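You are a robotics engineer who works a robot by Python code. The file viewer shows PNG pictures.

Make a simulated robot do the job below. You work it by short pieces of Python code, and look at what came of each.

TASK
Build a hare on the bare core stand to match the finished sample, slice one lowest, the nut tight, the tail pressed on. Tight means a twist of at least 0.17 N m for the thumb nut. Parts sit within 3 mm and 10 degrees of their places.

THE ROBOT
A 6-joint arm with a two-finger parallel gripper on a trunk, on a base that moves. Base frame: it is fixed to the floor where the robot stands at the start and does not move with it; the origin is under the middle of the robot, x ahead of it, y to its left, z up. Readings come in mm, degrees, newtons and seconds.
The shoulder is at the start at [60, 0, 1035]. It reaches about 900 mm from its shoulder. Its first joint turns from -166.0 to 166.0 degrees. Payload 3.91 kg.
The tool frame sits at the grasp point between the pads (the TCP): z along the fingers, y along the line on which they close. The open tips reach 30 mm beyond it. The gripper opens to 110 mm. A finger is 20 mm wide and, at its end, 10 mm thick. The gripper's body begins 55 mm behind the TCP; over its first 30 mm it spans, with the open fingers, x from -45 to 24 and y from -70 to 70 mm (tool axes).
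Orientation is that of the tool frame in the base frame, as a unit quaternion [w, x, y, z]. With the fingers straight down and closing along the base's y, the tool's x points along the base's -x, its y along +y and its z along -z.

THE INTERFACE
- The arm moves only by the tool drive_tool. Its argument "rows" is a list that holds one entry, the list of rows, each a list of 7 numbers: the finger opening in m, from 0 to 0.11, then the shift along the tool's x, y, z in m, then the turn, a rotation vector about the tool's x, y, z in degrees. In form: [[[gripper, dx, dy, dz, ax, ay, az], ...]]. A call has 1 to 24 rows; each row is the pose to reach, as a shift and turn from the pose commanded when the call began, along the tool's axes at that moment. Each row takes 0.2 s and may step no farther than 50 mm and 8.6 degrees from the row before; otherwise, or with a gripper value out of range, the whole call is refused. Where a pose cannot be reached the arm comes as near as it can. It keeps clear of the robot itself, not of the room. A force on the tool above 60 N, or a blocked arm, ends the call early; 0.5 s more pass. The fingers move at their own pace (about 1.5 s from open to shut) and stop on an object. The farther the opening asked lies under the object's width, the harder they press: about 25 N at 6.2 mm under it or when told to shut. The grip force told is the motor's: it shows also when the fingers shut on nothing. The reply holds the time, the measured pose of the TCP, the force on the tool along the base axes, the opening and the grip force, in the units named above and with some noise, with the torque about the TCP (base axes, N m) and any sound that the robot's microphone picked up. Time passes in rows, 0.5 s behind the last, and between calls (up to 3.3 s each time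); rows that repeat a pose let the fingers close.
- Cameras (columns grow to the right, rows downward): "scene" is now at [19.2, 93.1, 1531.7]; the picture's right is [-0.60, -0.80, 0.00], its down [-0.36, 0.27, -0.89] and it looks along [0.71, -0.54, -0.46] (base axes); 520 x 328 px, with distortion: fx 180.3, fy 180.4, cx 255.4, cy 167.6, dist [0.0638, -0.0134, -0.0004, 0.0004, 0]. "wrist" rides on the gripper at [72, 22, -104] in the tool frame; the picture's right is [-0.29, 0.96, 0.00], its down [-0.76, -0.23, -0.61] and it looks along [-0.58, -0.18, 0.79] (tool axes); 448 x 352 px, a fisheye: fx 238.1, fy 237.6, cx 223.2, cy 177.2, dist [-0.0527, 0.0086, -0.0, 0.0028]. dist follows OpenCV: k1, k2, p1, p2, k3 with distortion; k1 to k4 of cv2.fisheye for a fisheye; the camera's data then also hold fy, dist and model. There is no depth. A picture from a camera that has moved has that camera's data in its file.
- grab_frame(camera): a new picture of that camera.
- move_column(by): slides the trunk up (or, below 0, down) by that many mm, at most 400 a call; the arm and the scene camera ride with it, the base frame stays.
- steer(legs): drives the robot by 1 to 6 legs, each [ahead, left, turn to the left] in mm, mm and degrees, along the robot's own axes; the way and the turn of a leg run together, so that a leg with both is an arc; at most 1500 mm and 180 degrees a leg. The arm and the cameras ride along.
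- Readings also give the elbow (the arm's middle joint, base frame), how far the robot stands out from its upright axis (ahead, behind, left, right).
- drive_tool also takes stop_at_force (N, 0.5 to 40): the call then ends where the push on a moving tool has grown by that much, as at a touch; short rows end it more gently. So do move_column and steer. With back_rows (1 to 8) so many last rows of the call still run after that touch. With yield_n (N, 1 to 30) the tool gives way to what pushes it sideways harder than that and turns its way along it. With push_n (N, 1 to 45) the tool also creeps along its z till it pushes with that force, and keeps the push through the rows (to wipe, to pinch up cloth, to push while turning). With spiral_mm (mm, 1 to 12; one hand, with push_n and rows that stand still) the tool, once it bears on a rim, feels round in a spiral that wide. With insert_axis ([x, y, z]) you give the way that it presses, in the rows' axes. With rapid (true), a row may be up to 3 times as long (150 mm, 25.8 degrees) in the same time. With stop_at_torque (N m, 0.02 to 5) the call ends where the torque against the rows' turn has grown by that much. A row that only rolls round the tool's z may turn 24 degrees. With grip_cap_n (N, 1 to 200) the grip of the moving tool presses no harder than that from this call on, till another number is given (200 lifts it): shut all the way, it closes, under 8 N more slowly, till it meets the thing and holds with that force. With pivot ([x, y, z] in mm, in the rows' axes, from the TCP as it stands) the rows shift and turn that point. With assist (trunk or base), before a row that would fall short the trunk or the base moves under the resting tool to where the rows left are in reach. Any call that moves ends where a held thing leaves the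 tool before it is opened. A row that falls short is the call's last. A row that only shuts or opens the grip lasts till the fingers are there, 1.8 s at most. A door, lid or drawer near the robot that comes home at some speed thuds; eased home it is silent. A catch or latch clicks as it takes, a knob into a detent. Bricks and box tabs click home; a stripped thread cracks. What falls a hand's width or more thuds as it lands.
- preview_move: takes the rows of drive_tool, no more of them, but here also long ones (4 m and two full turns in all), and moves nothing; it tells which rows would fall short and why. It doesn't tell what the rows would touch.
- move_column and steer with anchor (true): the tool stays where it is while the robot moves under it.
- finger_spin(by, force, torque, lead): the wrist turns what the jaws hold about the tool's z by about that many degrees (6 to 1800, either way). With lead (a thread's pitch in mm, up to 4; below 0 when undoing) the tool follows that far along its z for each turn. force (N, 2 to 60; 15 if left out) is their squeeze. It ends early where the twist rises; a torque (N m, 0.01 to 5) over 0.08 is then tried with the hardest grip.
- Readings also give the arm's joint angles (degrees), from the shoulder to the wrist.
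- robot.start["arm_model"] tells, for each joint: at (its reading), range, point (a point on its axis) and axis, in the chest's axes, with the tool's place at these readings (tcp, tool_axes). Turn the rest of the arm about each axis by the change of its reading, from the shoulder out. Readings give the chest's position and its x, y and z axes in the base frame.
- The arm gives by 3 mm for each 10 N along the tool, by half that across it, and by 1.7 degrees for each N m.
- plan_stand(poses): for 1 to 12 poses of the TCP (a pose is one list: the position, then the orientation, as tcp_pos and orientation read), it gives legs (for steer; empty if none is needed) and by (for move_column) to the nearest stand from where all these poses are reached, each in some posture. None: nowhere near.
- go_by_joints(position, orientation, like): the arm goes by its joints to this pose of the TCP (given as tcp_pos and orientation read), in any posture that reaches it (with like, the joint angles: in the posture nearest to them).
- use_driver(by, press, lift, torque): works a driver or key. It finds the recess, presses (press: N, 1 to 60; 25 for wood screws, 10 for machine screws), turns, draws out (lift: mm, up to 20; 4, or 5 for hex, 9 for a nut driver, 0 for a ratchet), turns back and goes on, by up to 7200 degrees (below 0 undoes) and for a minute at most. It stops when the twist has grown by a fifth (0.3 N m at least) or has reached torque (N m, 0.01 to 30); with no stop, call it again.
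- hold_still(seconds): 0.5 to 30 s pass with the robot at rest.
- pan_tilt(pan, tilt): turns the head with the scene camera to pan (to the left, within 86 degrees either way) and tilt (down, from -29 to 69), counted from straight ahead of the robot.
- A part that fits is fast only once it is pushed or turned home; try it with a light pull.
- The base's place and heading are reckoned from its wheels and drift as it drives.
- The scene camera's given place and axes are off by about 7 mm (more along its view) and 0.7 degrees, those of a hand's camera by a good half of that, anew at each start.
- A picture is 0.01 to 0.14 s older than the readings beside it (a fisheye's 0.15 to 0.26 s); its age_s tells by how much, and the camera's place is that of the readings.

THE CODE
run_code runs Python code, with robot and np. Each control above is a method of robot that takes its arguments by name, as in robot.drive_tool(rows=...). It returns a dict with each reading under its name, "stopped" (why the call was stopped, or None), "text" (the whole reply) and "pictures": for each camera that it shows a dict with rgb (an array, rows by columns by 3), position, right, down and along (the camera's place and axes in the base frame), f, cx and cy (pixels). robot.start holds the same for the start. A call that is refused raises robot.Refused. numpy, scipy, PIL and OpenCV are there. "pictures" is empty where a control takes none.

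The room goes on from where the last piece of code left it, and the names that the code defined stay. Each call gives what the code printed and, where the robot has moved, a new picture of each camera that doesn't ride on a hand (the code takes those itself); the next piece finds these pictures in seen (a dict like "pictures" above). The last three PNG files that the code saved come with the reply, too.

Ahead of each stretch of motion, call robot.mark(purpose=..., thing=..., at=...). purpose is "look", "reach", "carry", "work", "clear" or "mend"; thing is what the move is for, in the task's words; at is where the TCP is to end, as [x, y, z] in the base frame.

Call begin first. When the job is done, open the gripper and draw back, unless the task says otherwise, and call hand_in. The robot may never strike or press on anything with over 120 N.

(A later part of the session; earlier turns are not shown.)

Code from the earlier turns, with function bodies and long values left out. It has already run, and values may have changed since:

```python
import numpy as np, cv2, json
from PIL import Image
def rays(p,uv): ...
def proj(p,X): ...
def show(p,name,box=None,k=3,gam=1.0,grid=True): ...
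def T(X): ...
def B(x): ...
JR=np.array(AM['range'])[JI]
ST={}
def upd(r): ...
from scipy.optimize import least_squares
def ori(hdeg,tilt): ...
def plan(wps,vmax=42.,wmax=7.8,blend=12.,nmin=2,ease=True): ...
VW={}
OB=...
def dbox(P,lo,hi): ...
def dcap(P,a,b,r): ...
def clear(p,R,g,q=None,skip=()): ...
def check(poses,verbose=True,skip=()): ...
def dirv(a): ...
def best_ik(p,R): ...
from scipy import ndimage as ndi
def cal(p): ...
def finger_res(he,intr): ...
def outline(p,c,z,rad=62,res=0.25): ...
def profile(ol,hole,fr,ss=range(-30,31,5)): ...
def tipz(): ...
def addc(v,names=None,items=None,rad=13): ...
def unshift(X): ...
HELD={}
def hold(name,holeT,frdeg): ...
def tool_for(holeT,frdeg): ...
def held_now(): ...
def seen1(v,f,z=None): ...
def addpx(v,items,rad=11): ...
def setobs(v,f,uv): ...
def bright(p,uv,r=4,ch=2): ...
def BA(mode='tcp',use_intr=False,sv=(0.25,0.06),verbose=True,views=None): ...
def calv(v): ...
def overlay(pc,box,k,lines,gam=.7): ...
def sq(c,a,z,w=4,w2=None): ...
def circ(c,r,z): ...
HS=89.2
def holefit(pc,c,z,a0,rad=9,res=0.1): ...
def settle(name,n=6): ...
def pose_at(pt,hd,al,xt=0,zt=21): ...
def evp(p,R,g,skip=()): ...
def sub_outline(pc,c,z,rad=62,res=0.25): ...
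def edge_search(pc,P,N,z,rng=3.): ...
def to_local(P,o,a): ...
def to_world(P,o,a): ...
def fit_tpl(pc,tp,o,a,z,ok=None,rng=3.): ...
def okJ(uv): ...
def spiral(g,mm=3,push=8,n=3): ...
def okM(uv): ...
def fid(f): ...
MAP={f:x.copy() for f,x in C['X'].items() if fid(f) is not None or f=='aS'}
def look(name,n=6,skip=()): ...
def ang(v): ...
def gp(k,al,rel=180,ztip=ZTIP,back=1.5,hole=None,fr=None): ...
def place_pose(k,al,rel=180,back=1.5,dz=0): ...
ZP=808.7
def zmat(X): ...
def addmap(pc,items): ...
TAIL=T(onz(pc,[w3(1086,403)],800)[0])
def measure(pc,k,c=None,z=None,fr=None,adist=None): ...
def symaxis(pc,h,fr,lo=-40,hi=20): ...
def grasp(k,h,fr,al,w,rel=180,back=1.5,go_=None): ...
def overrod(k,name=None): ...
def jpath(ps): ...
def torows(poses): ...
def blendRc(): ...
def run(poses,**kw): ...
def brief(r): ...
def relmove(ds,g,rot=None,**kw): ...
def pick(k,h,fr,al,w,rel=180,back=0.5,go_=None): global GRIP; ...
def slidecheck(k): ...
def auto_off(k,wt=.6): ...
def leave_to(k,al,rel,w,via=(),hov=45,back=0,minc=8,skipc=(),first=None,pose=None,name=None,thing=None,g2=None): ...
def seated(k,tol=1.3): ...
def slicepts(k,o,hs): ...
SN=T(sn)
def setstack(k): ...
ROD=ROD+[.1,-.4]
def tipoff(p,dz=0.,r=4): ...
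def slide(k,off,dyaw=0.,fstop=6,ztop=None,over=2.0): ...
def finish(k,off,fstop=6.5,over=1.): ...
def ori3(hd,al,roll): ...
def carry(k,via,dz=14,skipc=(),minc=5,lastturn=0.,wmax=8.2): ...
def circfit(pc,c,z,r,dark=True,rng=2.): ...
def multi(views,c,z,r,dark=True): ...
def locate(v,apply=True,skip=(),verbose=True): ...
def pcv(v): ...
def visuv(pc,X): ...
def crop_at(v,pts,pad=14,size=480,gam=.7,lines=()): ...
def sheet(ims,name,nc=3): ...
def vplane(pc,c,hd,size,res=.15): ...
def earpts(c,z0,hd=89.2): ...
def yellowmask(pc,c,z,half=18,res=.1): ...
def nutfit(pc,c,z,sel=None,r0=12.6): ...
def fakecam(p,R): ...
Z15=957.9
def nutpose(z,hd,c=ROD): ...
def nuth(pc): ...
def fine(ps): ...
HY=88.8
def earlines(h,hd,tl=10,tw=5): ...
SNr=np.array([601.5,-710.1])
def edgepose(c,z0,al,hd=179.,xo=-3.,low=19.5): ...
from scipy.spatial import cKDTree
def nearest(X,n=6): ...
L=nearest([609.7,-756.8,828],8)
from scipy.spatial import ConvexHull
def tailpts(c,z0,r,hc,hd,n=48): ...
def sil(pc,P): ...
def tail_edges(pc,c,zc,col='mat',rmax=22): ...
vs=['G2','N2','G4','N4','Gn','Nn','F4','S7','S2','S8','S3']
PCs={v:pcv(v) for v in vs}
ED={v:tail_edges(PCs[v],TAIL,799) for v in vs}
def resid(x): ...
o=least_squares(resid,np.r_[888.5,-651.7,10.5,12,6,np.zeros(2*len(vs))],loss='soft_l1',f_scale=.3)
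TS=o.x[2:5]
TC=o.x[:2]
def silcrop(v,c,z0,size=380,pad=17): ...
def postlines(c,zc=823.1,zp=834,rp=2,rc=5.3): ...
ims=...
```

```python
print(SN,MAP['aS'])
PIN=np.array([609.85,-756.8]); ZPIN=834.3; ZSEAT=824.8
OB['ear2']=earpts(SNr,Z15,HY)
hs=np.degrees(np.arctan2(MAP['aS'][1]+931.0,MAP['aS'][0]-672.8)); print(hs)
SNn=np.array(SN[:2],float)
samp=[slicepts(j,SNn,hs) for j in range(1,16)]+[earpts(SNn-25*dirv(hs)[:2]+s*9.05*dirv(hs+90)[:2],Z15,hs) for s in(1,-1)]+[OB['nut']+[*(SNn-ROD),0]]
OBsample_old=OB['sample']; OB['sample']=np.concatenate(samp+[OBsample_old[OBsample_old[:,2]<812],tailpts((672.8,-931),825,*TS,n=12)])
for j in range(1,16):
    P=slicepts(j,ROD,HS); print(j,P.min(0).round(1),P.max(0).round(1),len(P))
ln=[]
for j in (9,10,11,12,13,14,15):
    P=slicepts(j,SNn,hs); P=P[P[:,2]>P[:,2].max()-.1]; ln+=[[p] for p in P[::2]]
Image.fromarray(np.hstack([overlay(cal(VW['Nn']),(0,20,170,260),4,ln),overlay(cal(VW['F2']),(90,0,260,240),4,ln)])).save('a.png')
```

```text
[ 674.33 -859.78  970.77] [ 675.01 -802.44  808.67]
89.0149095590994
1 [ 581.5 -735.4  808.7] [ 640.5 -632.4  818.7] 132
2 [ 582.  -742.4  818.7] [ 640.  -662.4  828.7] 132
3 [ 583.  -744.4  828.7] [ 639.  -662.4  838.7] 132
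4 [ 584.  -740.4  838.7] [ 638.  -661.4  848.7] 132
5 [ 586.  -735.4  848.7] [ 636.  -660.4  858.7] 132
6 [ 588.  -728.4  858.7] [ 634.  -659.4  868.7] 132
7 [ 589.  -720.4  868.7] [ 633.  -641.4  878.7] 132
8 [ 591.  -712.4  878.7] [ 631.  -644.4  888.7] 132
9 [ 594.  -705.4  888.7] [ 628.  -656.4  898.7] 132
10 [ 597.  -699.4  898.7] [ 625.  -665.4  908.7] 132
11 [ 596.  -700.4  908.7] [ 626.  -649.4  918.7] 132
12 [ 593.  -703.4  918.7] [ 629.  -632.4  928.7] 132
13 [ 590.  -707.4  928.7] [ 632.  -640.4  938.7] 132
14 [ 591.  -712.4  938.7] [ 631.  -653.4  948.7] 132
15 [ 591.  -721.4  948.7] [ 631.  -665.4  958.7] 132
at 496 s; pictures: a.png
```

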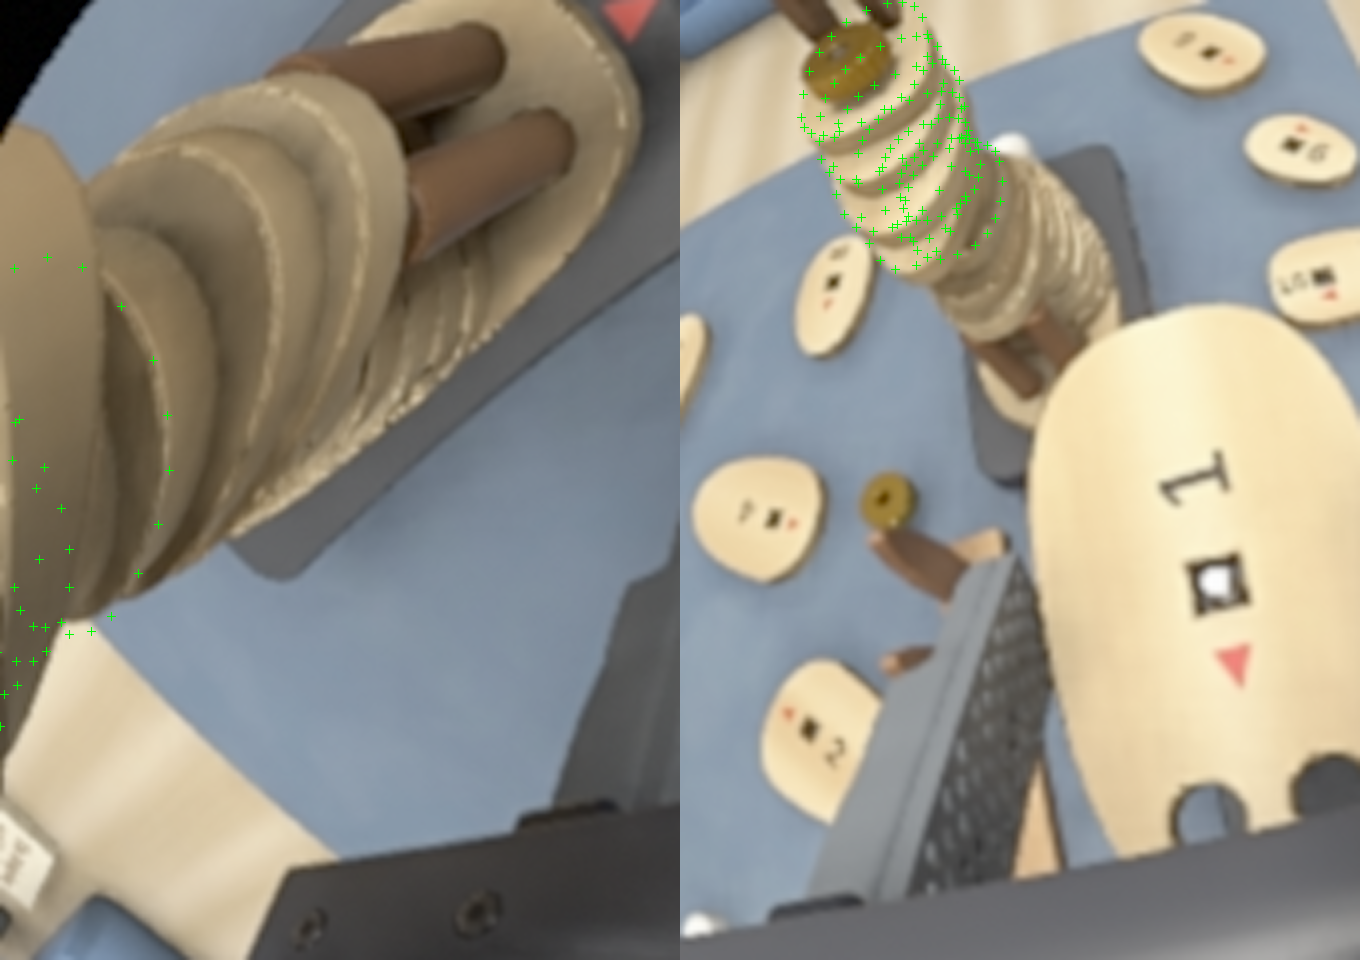

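```python
def tailpose(c,z0,hd,al,xt,low=1.3):
    """tail axis vertical through c, bottom at z0; axis crosses tool x=xt at 6 mm over the bottom; lowest pad corner 'low' over the bottom"""
    R=ori(hd,al); t=np.radians(al); xc=-10 if al>0 else 10
    zt=30-((6-low)+(xc-xt)*np.sin(t))/np.cos(t)
    return B([c[0],c[1],z0+6])-R@np.array([xt,0,zt]),R,zt
def clearf(p,R,g,keys=('sample','stack','nut','ear1','ear2')):
    out={}
    for k in keys:
        P=(B(OB[k])-p)@R
        d={'body':dbox(P,(-45,-75,-105),(24,75,-55)),'cam':np.minimum(dcap(P,(79,24,-114),(79,24,-114),21),dcap(P,(35,10,-122),(79,24,-120),12)),'wrist':np.minimum(dcap(P,(0,0,-135),(0,0,-205),45),dcap(P,(0,0,-205),(0,0,-205),62))}
        d['fing']=np.minimum.reduce([dbox(P,(-10,g/2,-5),(10,g/2+11,30)),dbox(P,(-10,-g/2-11,-5),(10,-g/2,30)),dbox(P,(-12,g/2,-55),(12,g/2+20,-5)),dbox(P,(-12,-g/2-20,-55),(12,-g/2,-5))])
        for m in d: out[(k,m)]=round(float(d[m].min()),1)
    return out
res=[]
for hd in list(range(60,125,5))+list(range(235,305,5)):
    for al in range(-32,33,4):
        for xt in (-5,0,5):
            p,R,zt=tailpose(PIN,ZSEAT,hd,al,xt)
            c=[clearf(p+[0,0,dz],R,20) for dz in(0,18)]
            m={k:min(c[0][k],c[1][k]) for k in c[0]}
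            mb=min(v for k,v in m.items() if k[1]!='fing'); mf=min(v for k,v in m.items() if k[1]=='fing')
            res.append((mb,mf,hd,al,xt,round(zt,1),sorted([(v,k) for k,v in m.items() if k[1]!='fing'])[:3]))
res.sort(key=lambda x:-min(x[0],x[1]*4))
for x_ in res[:25]: print(x_)
sc=robot.grab_frame(camera='scene')['pictures']['scene']; show(sc,'a.png',(240,80,340,200),9,.7)
```

```text
(13.3, 5.9, 285, -12, -5, np.float64(28.4), [(13.3, ('stack', 'body')), (13.9, ('sample', 'body')), (16.3, ('ear1', 'body'))])
(9.9, 3.3, 275, -12, 0, np.float64(27.3), [(9.9, ('sample', 'body')), (10.1, ('stack', 'body')), (14.6, ('ear1', 'body'))])
(9.7, 6.8, 280, -12, -5, np.float64(28.4), [(9.7, ('sample', 'body')), (14.3, ('stack', 'body')), (18.1, ('ear1', 'body'))])
(9.3, 2.5, 280, -12, 0, np.float64(27.3), [(9.3, ('stack', 'body')), (13.1, ('ear1', 'body')), (14.7, ('sample', 'body'))])
(8.6, 7.6, 275, -8, -5, np.float64(27.4), [(8.6, ('stack', 'body')), (12.3, ('sample', 'body')), (12.5, ('ear1', 'body'))])
(8.1, 4.9, 290, -12, -5, np.float64(28.4), [(8.1, ('sample', 'cam')), (11.8, ('stack', 'body')), (14.3, ('ear1', 'body'))])
(7.8, 6.6, 280, -8, -5, np.float64(27.4), [(7.8, ('stack', 'body')), (11.0, ('ear1', 'body')), (14.5, ('ear2', 'body'))])
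(7.0, 2.6, 280, -16, 0, np.float64(28.0), [(7.0, ('sample', 'body')), (15.5, ('stack', 'body')), (18.0, ('sample', 'wrist'))])
(6.9, 8.5, 270, -8, -5, np.float64(27.4), [(6.9, ('sample', 'body')), (8.9, ('stack', 'body')), (13.7, ('ear1', 'body'))])
(6.8, 5.6, 285, -8, -5, np.float64(27.4), [(6.8, ('stack', 'body')), (9.2, ('ear1', 'body')), (14.2, ('ear2', 'body'))])
(6.2, 6.3, 285, -16, -5, np.float64(29.4), [(6.2, ('sample', 'body')), (11.7, ('sample', 'wrist')), (16.8, ('sample', 'cam'))])
(6.2, 5.3, 290, -16, -5, np.float64(29.4), [(6.2, ('sample', 'cam')), (9.9, ('sample', 'body')), (10.7, ('sample', 'wrist'))])
(11.2, 1.5, 285, -16, 0, np.float64(28.0), [(11.2, ('sample', 'body')), (14.5, ('stack', 'body')), (16.3, ('sample', 'wrist'))])
(8.3, 1.5, 285, -12, 0, np.float64(27.3), [(8.3, ('stack', 'body')), (11.3, ('ear1', 'body')), (16.2, ('ear2', 'body'))])
(5.3, 4.6, 290, -8, -5, np.float64(27.4), [(5.3, ('stack', 'body')), (7.2, ('ear1', 'body')), (10.9, ('sample', 'cam'))])
(4.9, 7.8, 275, -12, -5, np.float64(28.4), [(4.9, ('sample', 'body')), (15.1, ('stack', 'body')), (19.6, ('ear1', 'body'))])
(4.5, 4.2, 270, -12, 0, np.float64(27.3), [(4.5, ('sample', 'body')), (10.4, ('stack', 'body')), (15.8, ('ear1', 'body'))])
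(3.9, 3.9, 270, -8, 0, np.float64(26.7), [(3.9, ('stack', 'body')), (8.7, ('ear1', 'body')), (9.1, ('ear2', 'body'))])
(3.8, 3.3, 265, -8, 0, np.float64(26.7), [(3.8, ('stack', 'body')), (6.0, ('sample', 'body')), (8.1, ('ear2', 'body'))])
(3.6, 2.9, 275, -8, 0, np.float64(26.7), [(3.6, ('stack', 'body')), (7.5, ('ear1', 'body')), (9.5, ('ear2', 'body'))])
(2.8, 1.9, 280, -8, 0, np.float64(26.7), [(2.8, ('stack', 'body')), (6.0, ('ear1', 'body')), (9.5, ('ear2', 'body'))])
(2.4, 3.6, 275, -16, 0, np.float64(28.0), [(2.4, ('sample', 'body')), (16.3, ('stack', 'body')), (20.4, ('sample', 'wrist'))])
(2.3, 4.7, 235, -32, -5, np.float64(33.8), [(2.3, ('sample', 'body')), (39.5, ('stack', 'body')), (40.9, ('ear2', 'body'))])
(2.3, 3.8, 235, -28, -5, np.float64(32.7), [(2.3, ('sample', 'body')), (32.3, ('stack', 'body')), (34.1, ('ear2', 'body'))])
(2.3, 2.6, 235, -24, -5, np.float64(31.5), [(2.3, ('sample', 'body')), (25.3, ('stack', 'body')), (27.9, ('ear2', 'body'))])
at 496 s; pictures: a.png
```

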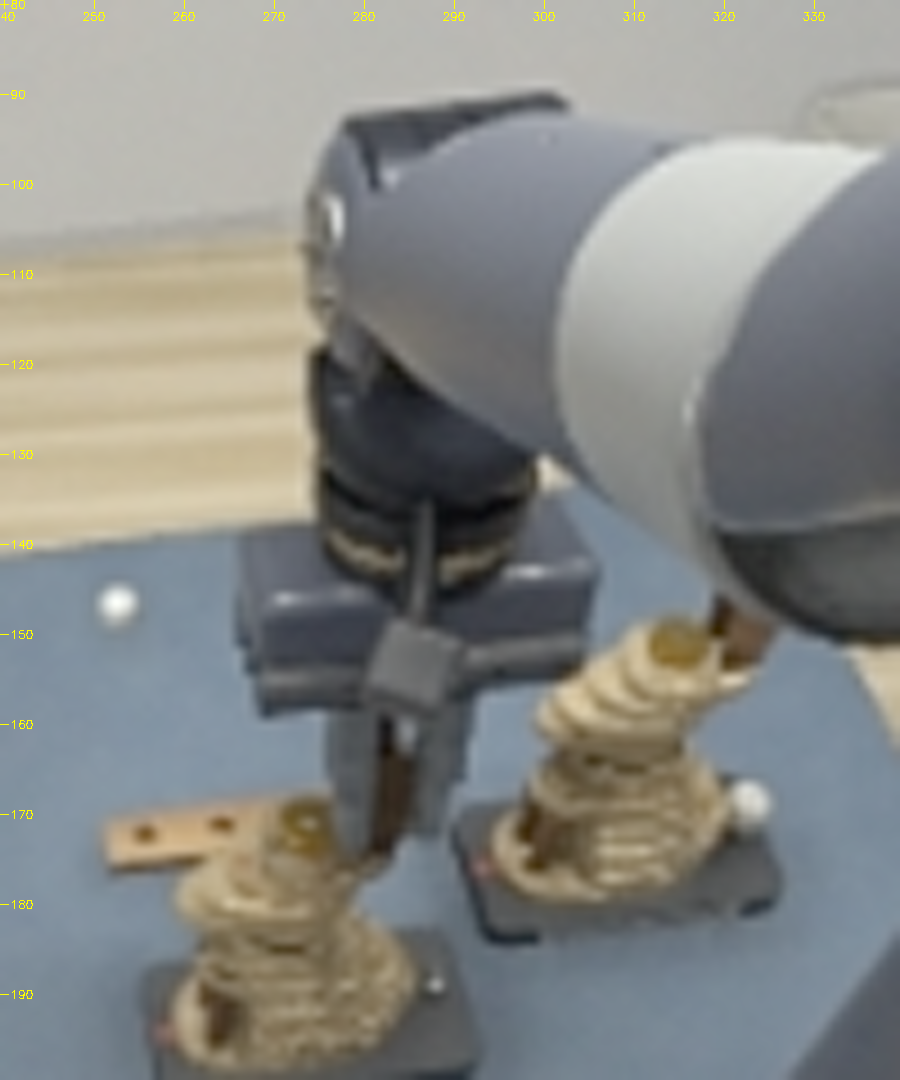

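```python
p_=VW['NA']; pc=cal(p_)
show(p_,'a.png',(20,200,150,352),6,.5); show(p_,'b.png',(330,150,448,330),5,.5)
def tray(uv):
    d=rays(pc,[uv])[0]; return p_['Rt'].T@(pc['position']-p_['tcp']),p_['Rt'].T@d
def symsolve(u1,u2):
    o,d1=tray(u1); _,d2=tray(u2)
    f=lambda t:np.r_[((o+d1*t[0])-(o+d2*t[1]))[[0,2]],(o+d1*t[0])[1]+(o+d2*t[1])[1]]
    s=least_squares(f,[90,70]); return (o+d1*s.x[0]).round(1),(o+d2*s.x[1]).round(1)
print(tray((224,176)))
print('rail front',symsolve((73,237.5),(384.5,170.5)))
print('rail back',symsolve((56,277),(415.5,216)))
print('housing front',symsolve((62,282),(411,228)))
print('bolts',symsolve((77,252),(371.5,196)),symsolve((119.5,248.5),(296,217)))
```

```text
(array([  67.68,   20.53, -103.05]), array([-0.58, -0.17,  0.79]))
rail front (array([ 21.5, -56.6, -56.3]), array([ 21.5,  56.6, -56.2]))
rail back (array([ 22.1, -55.8, -76. ]), array([ 22.3,  55.8, -75.7]))
housing front (array([ 19.5, -54.6, -76.5]), array([ 19.4,  54.6, -76.8]))
bolts (array([ 23.6, -46.2, -65.9]), array([ 23.6,  46.2, -65.9])) (array([ 23.6, -25.3, -66. ]), array([ 23.6,  25.3, -65.9]))
at 496 s; pictures: a.png, b.png
```

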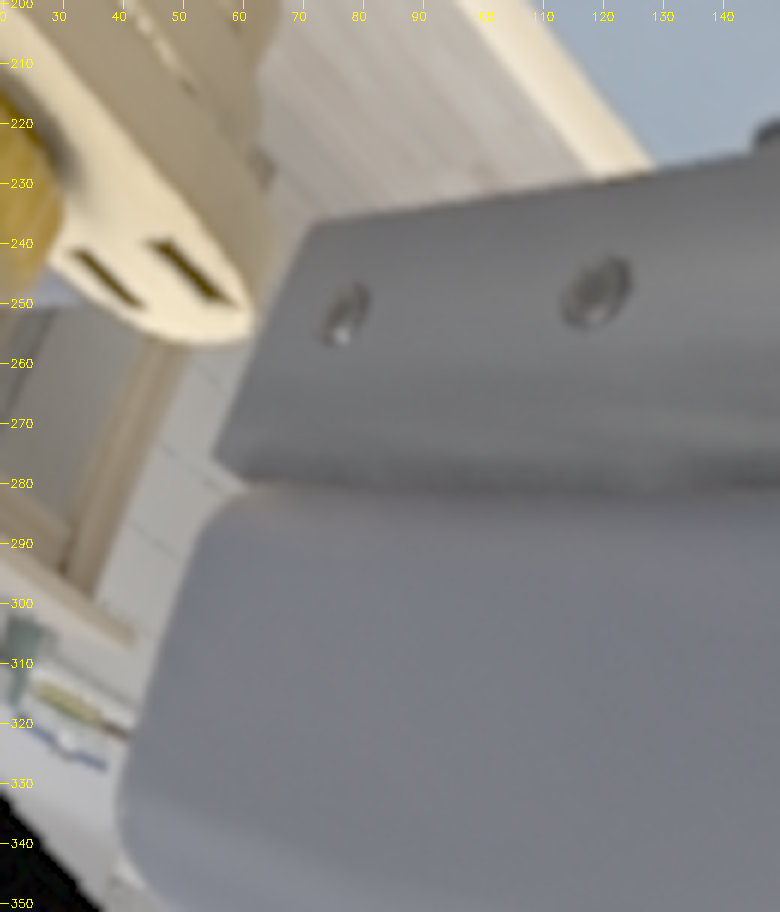

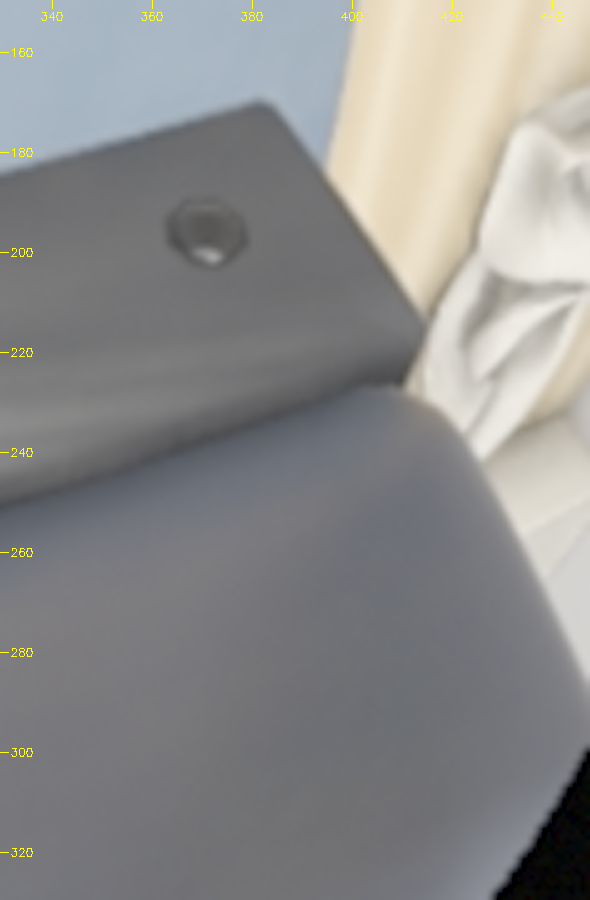

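```python
def dcyl(P,r,z0,z1):
    d=np.c_[np.hypot(P[:,0],P[:,1])-r,np.maximum(z0-P[:,2],P[:,2]-z1)]; return np.linalg.norm(np.maximum(d,0),axis=1)+np.minimum(d.max(1),0)
def handd(P,g):
    d={'body':dbox(P,(-45,-62,-120),(26,62,-55)),'cam':np.minimum(dcap(P,(76,23,-113),(76,23,-113),23),dcap(P,(35,10,-122),(79,24,-120),12)),'wrist':np.minimum(dcyl(P,45,-205,-115),dcap(P,(0,0,-205),(0,0,-205),62))}
    d['fing']=np.minimum.reduce([dbox(P,(-10,g/2,-5),(10,g/2+11,30)),dbox(P,(-10,-g/2-11,-5),(10,-g/2,30)),dbox(P,(-12,g/2,-55),(12,g/2+20,10)),dbox(P,(-12,-g/2-20,-55),(12,-g/2,10))])
    return d
def clearf(p,R,g,keys=('sample','stack','nut','ear1','ear2')):
    return {(k,m):round(float(v.min()),1) for k in keys for m,v in handd((B(OB[k])-p)@R,g).items()}
res=[]
for hd in range(255,296,5):
    for al in range(-22,-5,2):
        for xt in (-4,-2,0):
            p,R,zt=tailpose(PIN,ZSEAT,hd,al,xt)
            c=[clearf(p+[0,0,dz],R,20) for dz in(0,18,40)]+[clearf(p,R,30)]
            m={k:min(x_[k] for x_ in c) for k in c[0]}
            mb=min(v for k,v in m.items() if k[1]!='fing'); mf=min(v for k,v in m.items() if k[1]=='fing')
            res.append((mb,mf,hd,al,xt,round(float(zt),1),sorted([(v,k) for k,v in m.items() if k[1]!='fing'])[:3]))
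res.sort(key=lambda x:-min(x[0],x[1]*4))
for x_ in res[:14]: print(x_)
for hd,al,xt in [(280,-14,-3),(275,-12,-3)]:
    p,R,zt=tailpose(PIN,ZSEAT,hd,al,xt); print(best_ik(p,R))
for hd in range(150,300,20):
    p,R,zt=tailpose(TC,790.3,hd,-14,-3); print(hd,evp(p,R,34))
```

```text
(11.1, 3.4, 285, -14, -2, 28.1, [(11.1, ('sample', 'body')), (12.0, ('stack', 'body')), (12.2, ('ear1', 'body'))])
(10.6, 5.0, 285, -12, -4, 28.2, [(10.6, ('stack', 'body')), (11.1, ('ear1', 'body')), (12.9, ('sample', 'body'))])
(9.6, 4.1, 280, -12, -2, 27.7, [(9.6, ('stack', 'body')), (10.7, ('sample', 'body')), (10.9, ('ear1', 'body'))])
(9.1, 5.3, 285, -14, -4, 28.6, [(9.1, ('sample', 'body')), (14.0, ('stack', 'body')), (14.2, ('ear1', 'body'))])
(8.9, 2.6, 280, -14, 0, 27.6, [(8.9, ('sample', 'body')), (11.1, ('stack', 'body')), (11.9, ('ear1', 'body'))])
(8.7, 5.9, 280, -12, -4, 28.2, [(8.7, ('sample', 'body')), (11.6, ('stack', 'body')), (12.9, ('ear1', 'body'))])
(8.6, 3.2, 285, -12, -2, 27.7, [(8.6, ('stack', 'body')), (9.1, ('ear1', 'body')), (14.1, ('ear2', 'body'))])
(8.3, 5.7, 280, -10, -4, 27.7, [(8.3, ('stack', 'body')), (9.9, ('ear1', 'body')), (12.4, ('sample', 'body'))])
(7.9, 3.3, 275, -12, 0, 27.3, [(7.9, ('sample', 'body')), (8.4, ('stack', 'body')), (10.3, ('ear1', 'body'))])
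(7.7, 6.7, 275, -10, -4, 27.7, [(7.7, ('sample', 'body')), (9.1, ('stack', 'body')), (11.4, ('ear1', 'body'))])
(7.6, 2.5, 280, -12, 0, 27.3, [(7.6, ('stack', 'body')), (8.8, ('ear1', 'body')), (12.4, ('ear2', 'body'))])
(7.2, 3.4, 285, -16, -2, 28.6, [(7.2, ('sample', 'body')), (14.2, ('sample', 'wrist')), (14.8, ('sample', 'cam'))])
(7.2, 4.7, 285, -10, -4, 27.7, [(7.2, ('stack', 'body')), (8.1, ('ear1', 'body')), (13.1, ('ear2', 'body'))])
(7.1, 5.0, 275, -10, -2, 27.3, [(7.1, ('stack', 'body')), (9.4, ('ear1', 'body')), (9.7, ('sample', 'body'))])
[  16.47   33.04  114.57   19.15   40.72 -133.64]
[  15.56   32.1   115.98   18.3    37.96 -127.32]
150 (array([-11.,  58.,  71., -13.,  42.,  49.]), {})
170 (array([-10.,  57.,  73.,  -7.,  37.,  23.]), {})
190 (array([-7., 56., 74.,  2., 36., -6.]), {})
210 (array([ -5.,  57.,  72.,  10.,  39., -34.]), {})
230 (array([ -3.,  58.,  69.,  15.,  44., -58.]), {})
250 (array([ -2.,  61.,  64.,  17.,  51., -80.]), {})
270 (array([ -2.,  63.,  59.,  16.,  59., -98.]), {})
290 (array([  -2.,   66.,   53.,   14.,   67., -116.]), {})
at 496 s; pictures: none, as the robot has not moved
```

```python
HT,AT,XT=285,-13,-3
pT,RTl,zt=tailpose(PIN,ZSEAT,HT,AT,XT); print(T(pT),zt,best_ik(pT,RTl),JR)
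def mn(p,R,g=20):
    c=clearf(p,R,g); k=min(c,key=c.get); return c[k],k
for dz in (0,12,20,30,45,60,80,100,130,160,190):
    best=max(((min(mn(pT+B([dn,dl,dz]),RTl)[0],30)-.12*np.hypot(dn,dl),dn,dl) for dn in (0,-10,-20,-35) for dl in (0,-4,-8,-14,-20)))
    print(dz,mn(pT+[0,0,dz],RTl),best,mn(pT+B([best[1],best[2],dz]),RTl))
```

```text
[ 612.25 -765.75  857.58] 28.17765717800338 [  15.43   33.11  114.13   16.94   41.03 -135.75] [[-164.  164.]
 [ -84.  118.]
 [   2.  152.]
 [-164.  164.]
 [-115.  115.]
 [-172.  172.]]
0 (4.2, ('stack', 'fing')) (np.float64(13.176461562007017), -35, -14) (17.7, ('stack', 'fing'))
12 (5.4, ('stack', 'fing')) (np.float64(13.576461562007019), -35, -14) (18.1, ('stack', 'fing'))
20 (7.7, ('stack', 'fing')) (np.float64(13.562645351020869), -35, -20) (18.4, ('sample', 'body'))
30 (11.3, ('stack', 'body')) (np.float64(15.262645351020872), -35, -20) (20.1, ('sample', 'body'))
45 (11.0, ('ear1', 'body')) (np.float64(17.74), 0, -8) (18.7, ('ear1', 'body'))
60 (9.8, ('ear1', 'body')) (np.float64(23.816718427000254), -10, -20) (26.5, ('ear1', 'body'))
80 (10.4, ('ear1', 'body')) (np.float64(24.316718427000254), -10, -20) (27.0, ('ear1', 'body'))
100 (13.9, ('ear1', 'body')) (np.float64(27.316718427000254), -10, -20) (30.0, ('ear1', 'body'))
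130 (26.0, ('stack', 'fing')) (np.float64(29.419999999999998), 0, -4) (29.9, ('stack', 'fing'))
160 (24.8, ('ear1', 'fing')) (np.float64(29.04), 0, -8) (32.6, ('ear1', 'fing'))
190 (28.2, ('ear1', 'fing')) (np.float64(29.52), 0, -4) (32.0, ('ear1', 'fing'))
at 496 s; pictures: none, as the robot has not moved
```

```python
HP=225
pP,RP,zt=tailpose(TC,790.3,HP,AT,XT,low=1.8); phP=pP+[0,0,30]; print(T(pP),zt)
p0=ST['p'].copy(); R0=ST['Rc'].copy()
wps=[(p0+B([-2,0,70]),R0,31),(B([680,-695,1075]),ori(192,4),34),(B([850,-660,930]),ori(HP-3,AT+2),36),(phP+[0,0,25],RP,36),(phP,RP,36)]
ps=[(p0+[0,0,1],R0,25),(p0+[0,0,3],R0,31)]+[(a,b,max(c,31)) for a,b,c in plan(wps,vmax=42,wmax=8.2,blend=8)]
ps[2]=(ps[2][0]+[0,0,2],ps[2][1],ps[2][2])
fp=fine(ps)[3:]; ok=check(fp); print(len(ps),[T(x_[0]).round().astype(int).tolist() for x_ in ps])
print([min(clear(*x_)['ear1'][0],clear(*x_)['ear2'][0]) for x_ in fp][:30])
if ok and min(v[0] for k,v in ST['mn'].items() if k not in('table','ear1','ear2','nut','rod'))>=10 and min(ST['mn'][k][0] for k in('ear1','ear2','nut','rod'))>=3:
    robot.mark(purpose='reach',thing='tail',at=pP.tolist())
    run(ps); pc=look('NT'); print(T(ST['p']))
    show(VW['NT'],'a.png',(120,20,330,200),5)
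```

```text
[ 882.24 -658.09  823.58] 28.690809231900076
rows 45 ok True q end [ -4.05  55.05  69.31  12.16  46.64 -50.31] max step [0.44 1.77 1.56 0.75 2.18 2.17] clear {'rod': (7, 'fing'), 'stack': (21, 'fing'), 'nut': (8, 'fing'), 'ear1': (6, 'fing'), 'ear2': (4, 'fing')}
16 [[602, -710, 1010], [602, -710, 1012], [601, -710, 1028], [600, -710, 1063], [620, -706, 1078], [657, -699, 1076], [690, -693, 1066], [718, -687, 1042], [746, -681, 1018], [774, -676, 994], [802, -670, 971], [830, -664, 947], [856, -660, 920], [876, -658, 889], [882, -658, 865], [882, -658, 854]]
[4, 5, 6, 6, 6, 6, 7, 10, 15, 17, 19, 23, 23, 25, 32, 40, 50, 61, 68, 77, 85, 94, 97, 91, 86, 82, 79, 79, 79, 82]
t 499.4 T [ 881.7  -659.58  851.9 ] F [ 0.41 -0.48 -0.1 ] M [0.01 0.02 0.01] open 35.7 grip 0.1 stop  []
   dR [-0.01 -0.   -0.06]
locate NT [] rms 0.00 shift [0. 0. 0.] sd [0.8 0.8 0.8]
[ 881.51 -659.7   852.  ]
at 500 s; pictures: scene, a.png
```

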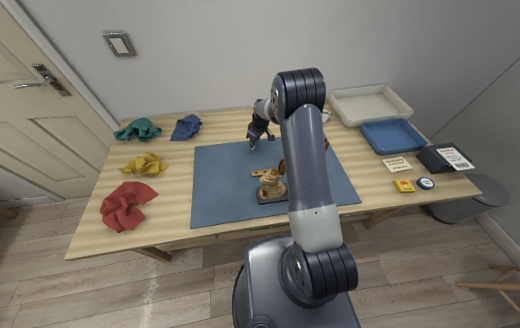

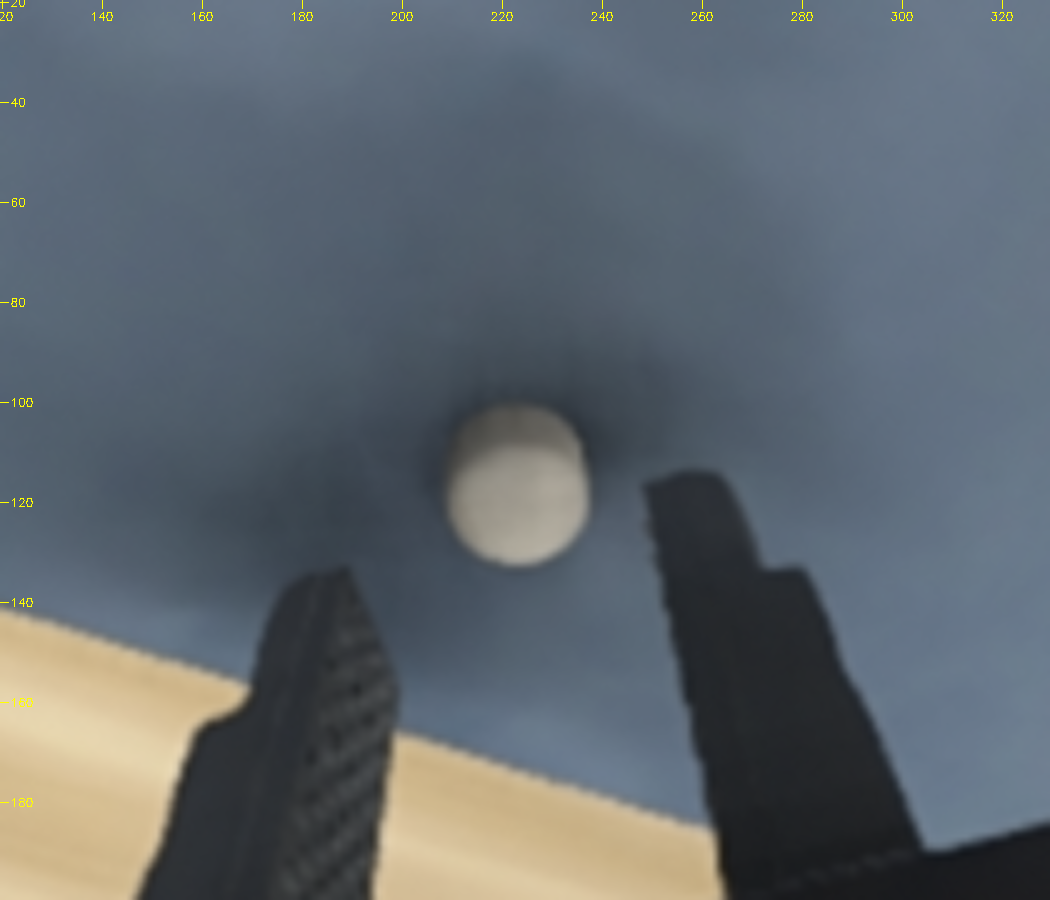

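```python
def edges_lum(pc,P,rng=3.,sel=None,nE=60):
    """edge points (steepest fall in red channel) along the normals of the model silhouette"""
    V,_=sil(pc,P); V=np.r_[V,V[:1]]; s=np.r_[0,np.cumsum(np.linalg.norm(np.diff(V,axis=0),axis=1))]; u=np.linspace(0,s[-1],nE,endpoint=False)
    Q=np.c_[np.interp(u,s,V[:,0]),np.interp(u,s,V[:,1])]; t=np.roll(Q,-1,0)-np.roll(Q,1,0); N=np.c_[t[:,1],-t[:,0]]; N/=np.linalg.norm(N,axis=1)[:,None]
    N*=np.sign(((Q-Q.mean(0))*N).sum(1))[:,None]; f=ndi.gaussian_filter(pc['rgb'][...,0].astype(float),.4); E=[]
    for q,n_ in zip(Q,N):
        if sel is not None and not sel(q,n_): continue
        ss=np.arange(-rng,rng,.05); W=q+np.outer(ss,n_); g=ndi.map_coordinates(f,[W[:,1],W[:,0]],order=3); d=-np.gradient(ndi.gaussian_filter1d(g,6)); i=np.argmax(d)
        w=np.clip(d-d[i]*.5,0,None)*(abs(ss-ss[i])<1.5); E.append(q+n_*(w@ss/max(w.sum(),1e-9)))
    return np.array(E)
def fit_tail(pc,c,z0,shape,free=(),sel=None):
    x=np.r_[c[:2],z0,shape]; idx=[0,1]+list(free)
    for it in range(3):
        E=edges_lum(pc,tailpts(x[:2],*x[2:]),3. if it==0 else 2.,sel)
        def f(y):
            z=x.copy(); z[idx]=y; _,eq=sil(pc,tailpts(z[:2],*z[2:])); return (E@eq[:,:2].T+eq[:,2]).max(1)
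        o=least_squares(f,x[idx],loss='soft_l1',f_scale=.2); x[idx]=o.x
    return x,np.median(abs(o.fun)),E
pc=cal(VW['NT'])
for fr in [(),(2,),(3,4,5)]:
    xt_,rs,E=fit_tail(pc,TC,790.3,TS,fr); print(fr,xt_,rs)
def silline(pc,P):
    uv=proj(pc,B(P)); H=ConvexHull(uv); return P[np.r_[H.vertices,H.vertices[0]]]
Image.fromarray(overlay(pc,(195,90,250,145),14,[silline(pc,tailpts(xt_[:2],*xt_[2:])),circ(xt_[:2],xt_[3],790.3+xt_[4])])).save('a.png')
show(VW['NT'],'b.png',None,2)
```

```text
() [ 887.65 -652.51  790.3    10.12   11.17    7.36] 0.4948248807424278
(2,) [ 890.59 -650.59  785.02   10.12   11.17    7.36] 0.15055388815602555
(3, 4, 5) [ 887.57 -652.58  790.3     9.76   10.76    7.27] 0.14432398202148988
at 500 s; pictures: a.png, b.png
```

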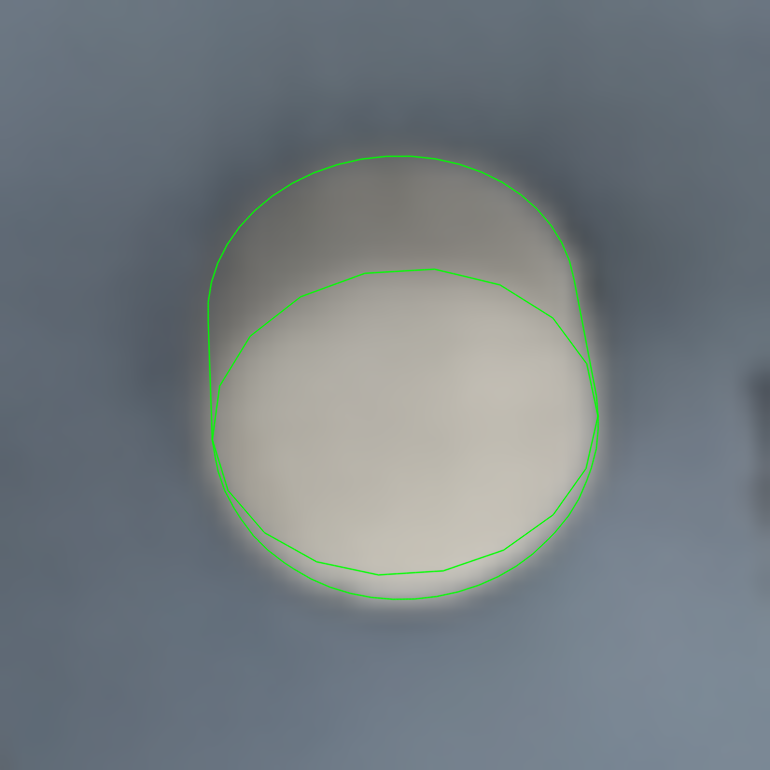

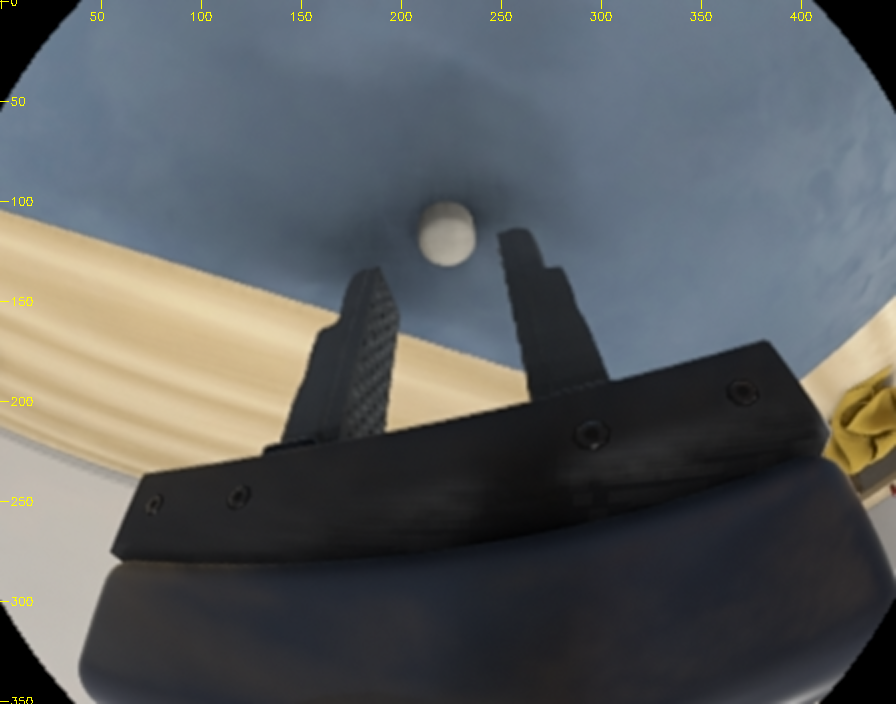

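```python
TCr=np.array([888.1,-652.1]); pP,RP,zt=tailpose(TCr,789.7,HP,AT,XT,low=1.8)
ps=[(pP+[0,0,z],RP,g) for z,g in((24,35),(14,33),(6,31),(2,30),(0,30))]; check(ps)
run(ps,stop_at_force=6)
pc=look('MT'); print(T(ST['p']),T(pP),ST['F'],tipz())
xt_,rs,E=fit_tail(pc,TCr,789.7,TS,(3,4,5)); print(xt_,rs,ST['R'].T@(B([*xt_[:2],789.7+6])-ST['p']))
Image.fromarray(overlay(pc,(170,95,280,185),8,[silline(pc,tailpts(xt_[:2],*xt_[2:])),circ(xt_[:2],xt_[3],789.7+xt_[4])])).save('a.png')
```

```text
rows 5 ok True q end [ -4.08  58.11  69.69  12.9   43.22 -51.35] max step [0.03 1.05 0.1  0.24 1.05 0.35] clear {}
t 501.6 T [ 882.2  -658.95  823.7 ] F [0.3  0.87 0.1 ] M [ 0.03 -0.02 -0.01] open 30.0 grip 0.1 stop  []
   dR [0.08 0.22 0.03]
locate MT [] rms 0.00 shift [0. 0. 0.] sd [0.8 0.8 0.8]
[ 882.2  -658.95  823.7 ] [ 881.47 -658.73  822.98] [-0.08 -0.42 -0.09] 792.1686785390824
[ 888.3  -653.56  789.7     9.98    8.94   10.29] 0.1342370817577745 [-1.67 -0.61 29.11]
at 502 s; pictures: scene, a.png
```

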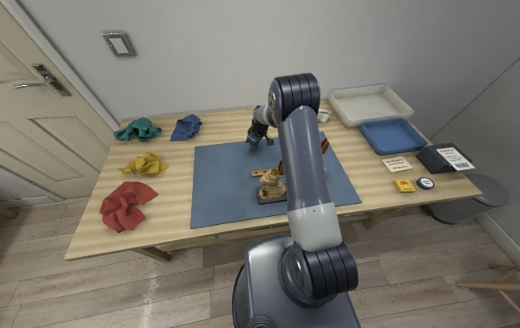

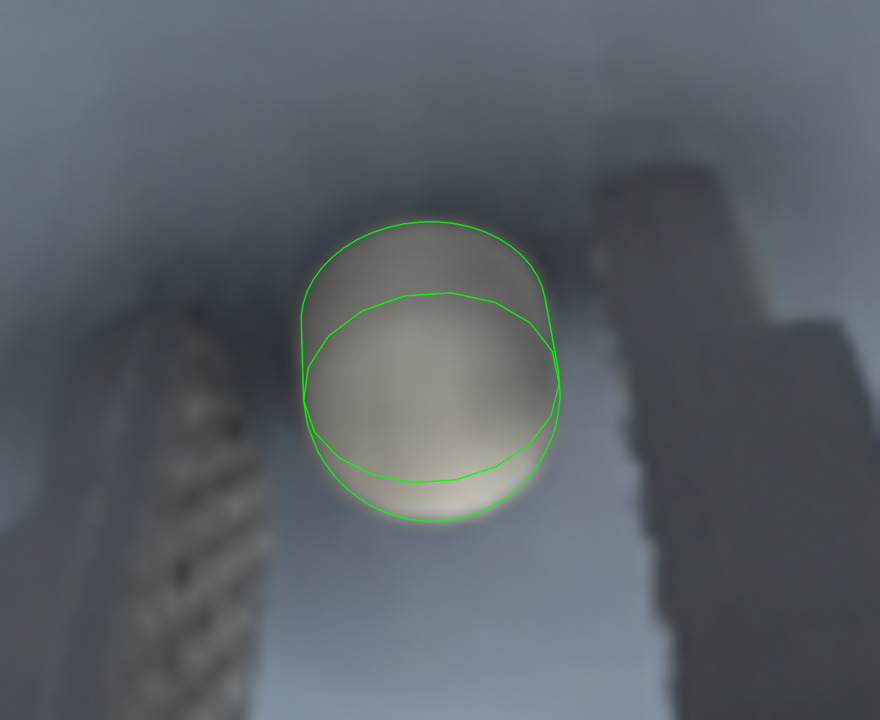

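```python
d=np.array([-0.3,-1.1,-1.2]); GRIP=9; r=relmove([d,d,d],[24,GRIP,GRIP])
pc=look('GT'); print(T(ST['p']),ST['F'],tipz())
TS2=np.array([9.95,9.6,9.3])
selT=lambda q,n_: abs(n_[1])>.55 or (n_[0]<0 and False)
xt_,rs,E=fit_tail(pc,xt_[:2],789.7,TS2,(),sel=selT); print(xt_,rs,ST['R'].T@(B([*xt_[:2],789.7])-ST['p']))
Image.fromarray(overlay(pc,(170,95,280,185),8,[silline(pc,tailpts(xt_[:2],*xt_[2:])),circ(xt_[:2],xt_[3],789.7+xt_[4])])).save('a.png')
```

```text
t 503.0 T [ 883.48 -657.63  823.5 ] F [-0.76  1.64  2.2 ] M [ 0.05 -0.04  0.  ] open 18.6 grip 25.2 stop  ['mean force: [-0.3, 0.32, 2.38]']
   dR [-0.04  0.2  -0.05]
locate GT [] rms 0.00 shift [0. 0. 0.] sd [0.8 0.8 0.8]
[ 883.48 -657.63  823.5 ] [-0.24  1.4   2.  ] 792.0075085818788
[ 889.67 -651.89  789.7     9.95    9.6     9.3 ] 0.1098519706066412 [-0.73 -0.39 34.83]
at 504 s; pictures: scene, a.png
```

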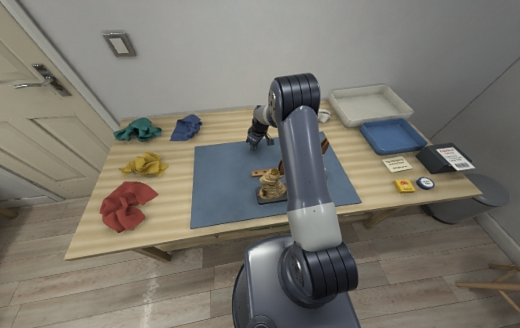

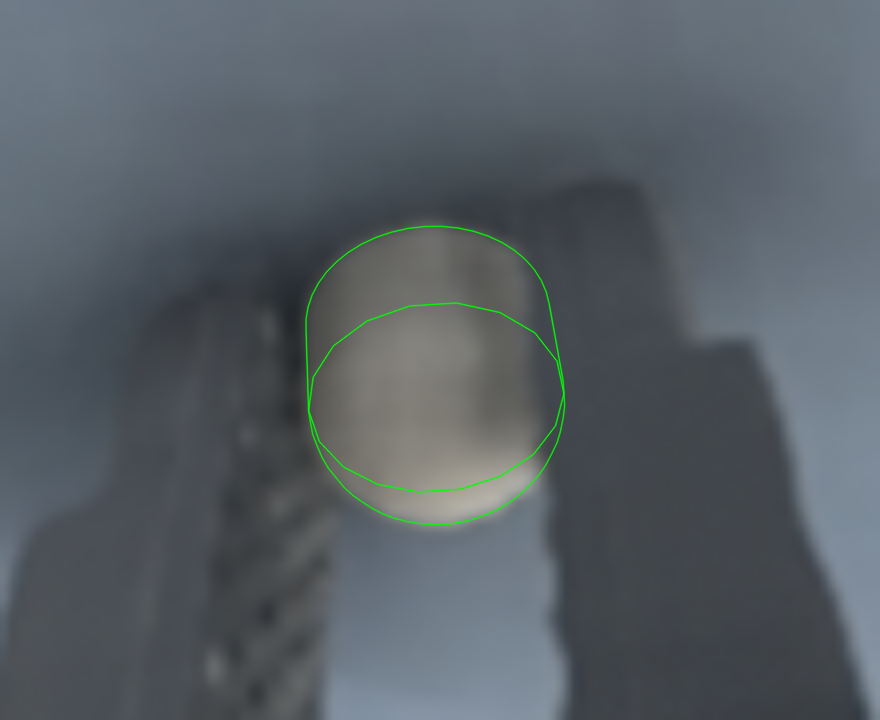

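```python
TS2=np.array([9.76,9.8,8.6])
xt_,rs,E=fit_tail(pc,xt_[:2]-np.array([1.2,1.0]),791.7,TS2,(),sel=selT); print(xt_,rs)
hold('tail',np.array([xt_[0],xt_[1],791.7]),HP); print(HELD['p'])
def tp(c,z,hd=HT): return tool_for([c[0],c[1],z],hd)
h,e=held_now()
way=[([h[0]-8,h[1]-3,850],HP+3),([780,-715,950],255),([670,-762,995],278),([612,-771,975],HT),([606,-773,905],HT),([609,-765,868],HT),([*PIN,ZPIN+13],HT)]
wps=[(*tool_for(x_,f),GRIP) for x_,f in way]
ps=plan(wps,vmax=36,wmax=8.2,blend=9); fp=[(a,b,18.6) for a,b,c in fine(ps)]
ok=check(fp); print(len(ps),[T(x_[0]+x_[1]@HELD['p']).round().astype(int).tolist() for x_ in ps])
cl=[mn(*x_) for x_ in fp]; print([c[0] for c in cl]); print(min(cl))
tr=cKDTree(np.concatenate([OB[k] for k in('ear1','ear2','nut','stack','sample')])); print([round(tr.query(tailpts(T(a+b@HELD['p'])[:2],T(a+b@HELD['p'])[2],*TS2,n=12))[0].min()) for a,b,c in fp][-25:])
jpath(ps)
```

```text
[ 888.25 -652.8   791.7     9.76    9.8     8.6 ] 0.11912021114522986
[ 0.44 -0.03 32.51]
rows 51 ok True q end [  14.83   29.39  114.09   15.65   44.45 -133.44] max step [0.86 1.58 1.89 0.45 2.17 2.75] clear {'rod': (40, 'body'), 'sample': (20, 'body'), 'stack': (6, 'fing'), 'nut': (36, 'body'), 'ear1': (13, 'body'), 'ear2': (18, 'body')}
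17 [[886, -654, 807], [881, -656, 841], [864, -665, 866], [841, -679, 889], [819, -692, 911], [796, -705, 934], [772, -718, 953], [742, -731, 966], [712, -744, 978], [682, -757, 990], [650, -765, 988], [619, -770, 976], [610, -772, 947], [607, -773, 913], [608, -767, 880], [609, -761, 857], [610, -757, 847]]
[127.0, 126.2, 125.5, 124.4, 124.1, 124.7, 120.8, 117.6, 114.4, 109.8, 106.1, 103.5, 101.9, 99.5, 97.0, 93.2, 87.4, 82.6, 77.8, 73.5, 70.2, 66.1, 62.9, 60.8, 59.7, 56.6, 54.7, 54.9, 48.8, 45.4, 42.4, 39.4, 39.5, 39.3, 39.1, 37.7, 38.0, 38.4, 33.4, 28.4, 24.8, 22.9, 20.4, 18.5, 17.3, 15.9, 13.9, 11.9, 10.7, 9.0, 6.1]
(6.1, ('stack', 'fing'))
[79, 75, 67, 60, 53, 47, 43, 40, 39, 40, 40, 40, 41, 41, 43, 48, 47, 38, 31, 24, 19, 13, 10, 8, 7]
[ -4  57  69  13  45 -52] 0.0 | [ -4  53  70  12  49 -53] 0.0 | [ -2  48  73  13  51 -59] 0.0 | [ -1  44  77  14  54 -67] 0.0 | [  1  40  79  14  57 -75] 0.0 | [  3  36  82  14  60 -83] 0.0 | [  5  32  84  14  63 -90] 0.0 | [  8  28  88  14  65 -98] 0.0 | [  10   24   91   14   68 -106] 0.0 | [  12   20   94   13   71 -114] 0.0 | [  15   17   99   12   71 -121] 0.0 | [  17   14  105   12   69 -127] 0.0 | [  17   16  108   12   64 -130] 0.0 | [  18   20  111   13   57 -132] 0.0 | [  17   25  113   14   51 -133] 0.0 | [  15   28  114   15   46 -133] 0.0 | [  15   29  114   16   44 -133] 0.0 |
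at 504 s; pictures: none, as the robot has not moved
```

```python
way[-1]=([PIN[0],PIN[1]-2,ZPIN+14],HT); way[-2]=([609,-766,870],HT)
wps=[(*tool_for(x_,f),GRIP) for x_,f in way]
ps=plan(wps,vmax=36,wmax=8.2,blend=9); fp=[(a,b,18.6) for a,b,c in fine(ps)]
ok=check(fp); cl=[mn(*x_) for x_ in fp]; print(min(cl),min(min(v for k,v in clearf(*x_).items() if k[1]!='fing') for x_ in fp))
if ok and min(cl)[0]>6:
    robot.mark(purpose='carry',thing='tail onto its pin',at=tp(PIN,ZSEAT)[0].tolist())
    run(ps); pc=look('RT',8,skip=('col',)); h,e=held_now(); print(h,e,ST['F'])
    L=[silline(pc,tailpts(h[:2],h[2],*TS2)),circ(PIN,5,824.3),circ(PIN,2,ZPIN),circ(PIN,5,ZP)]
    Image.fromarray(np.hstack([overlay(pc,(185,75,265,175),9,[]),overlay(pc,(185,75,265,175),9,L)])).save('a.png'); show(VW['RT'],'b.png',None,2.5,.8)
```

```text
rows 51 ok True q end [  15.17   29.29  113.96   15.52   44.73 -133.62] max step [0.85 1.58 1.9  0.44 2.16 2.74] clear {'rod': (42, 'body'), 'sample': (19, 'body'), 'stack': (8, 'fing'), 'nut': (37, 'body'), 'ear1': (14, 'body'), 'ear2': (19, 'body')}
(8.3, ('stack', 'fing')) 11.1
t 507.4 T [ 609.59 -765.63  880.1 ] F [-0.79  0.25  0.8 ] M [-0.01 -0.   -0.03] open 18.6 grip 25.1 stop  []
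   dR [ 0.23  0.08 -0.06]
locate RT ['aS', 'r1', 'r2'] rms 0.24 shift [-1.29 -1.01  0.67] sd [0.37 0.59 0.56]
[ 606.54 -760.01  849.31] [-74.97   0.09   0.24] [-0.01  0.42  0.32]
at 508 s; pictures: scene, a.png, b.png
```

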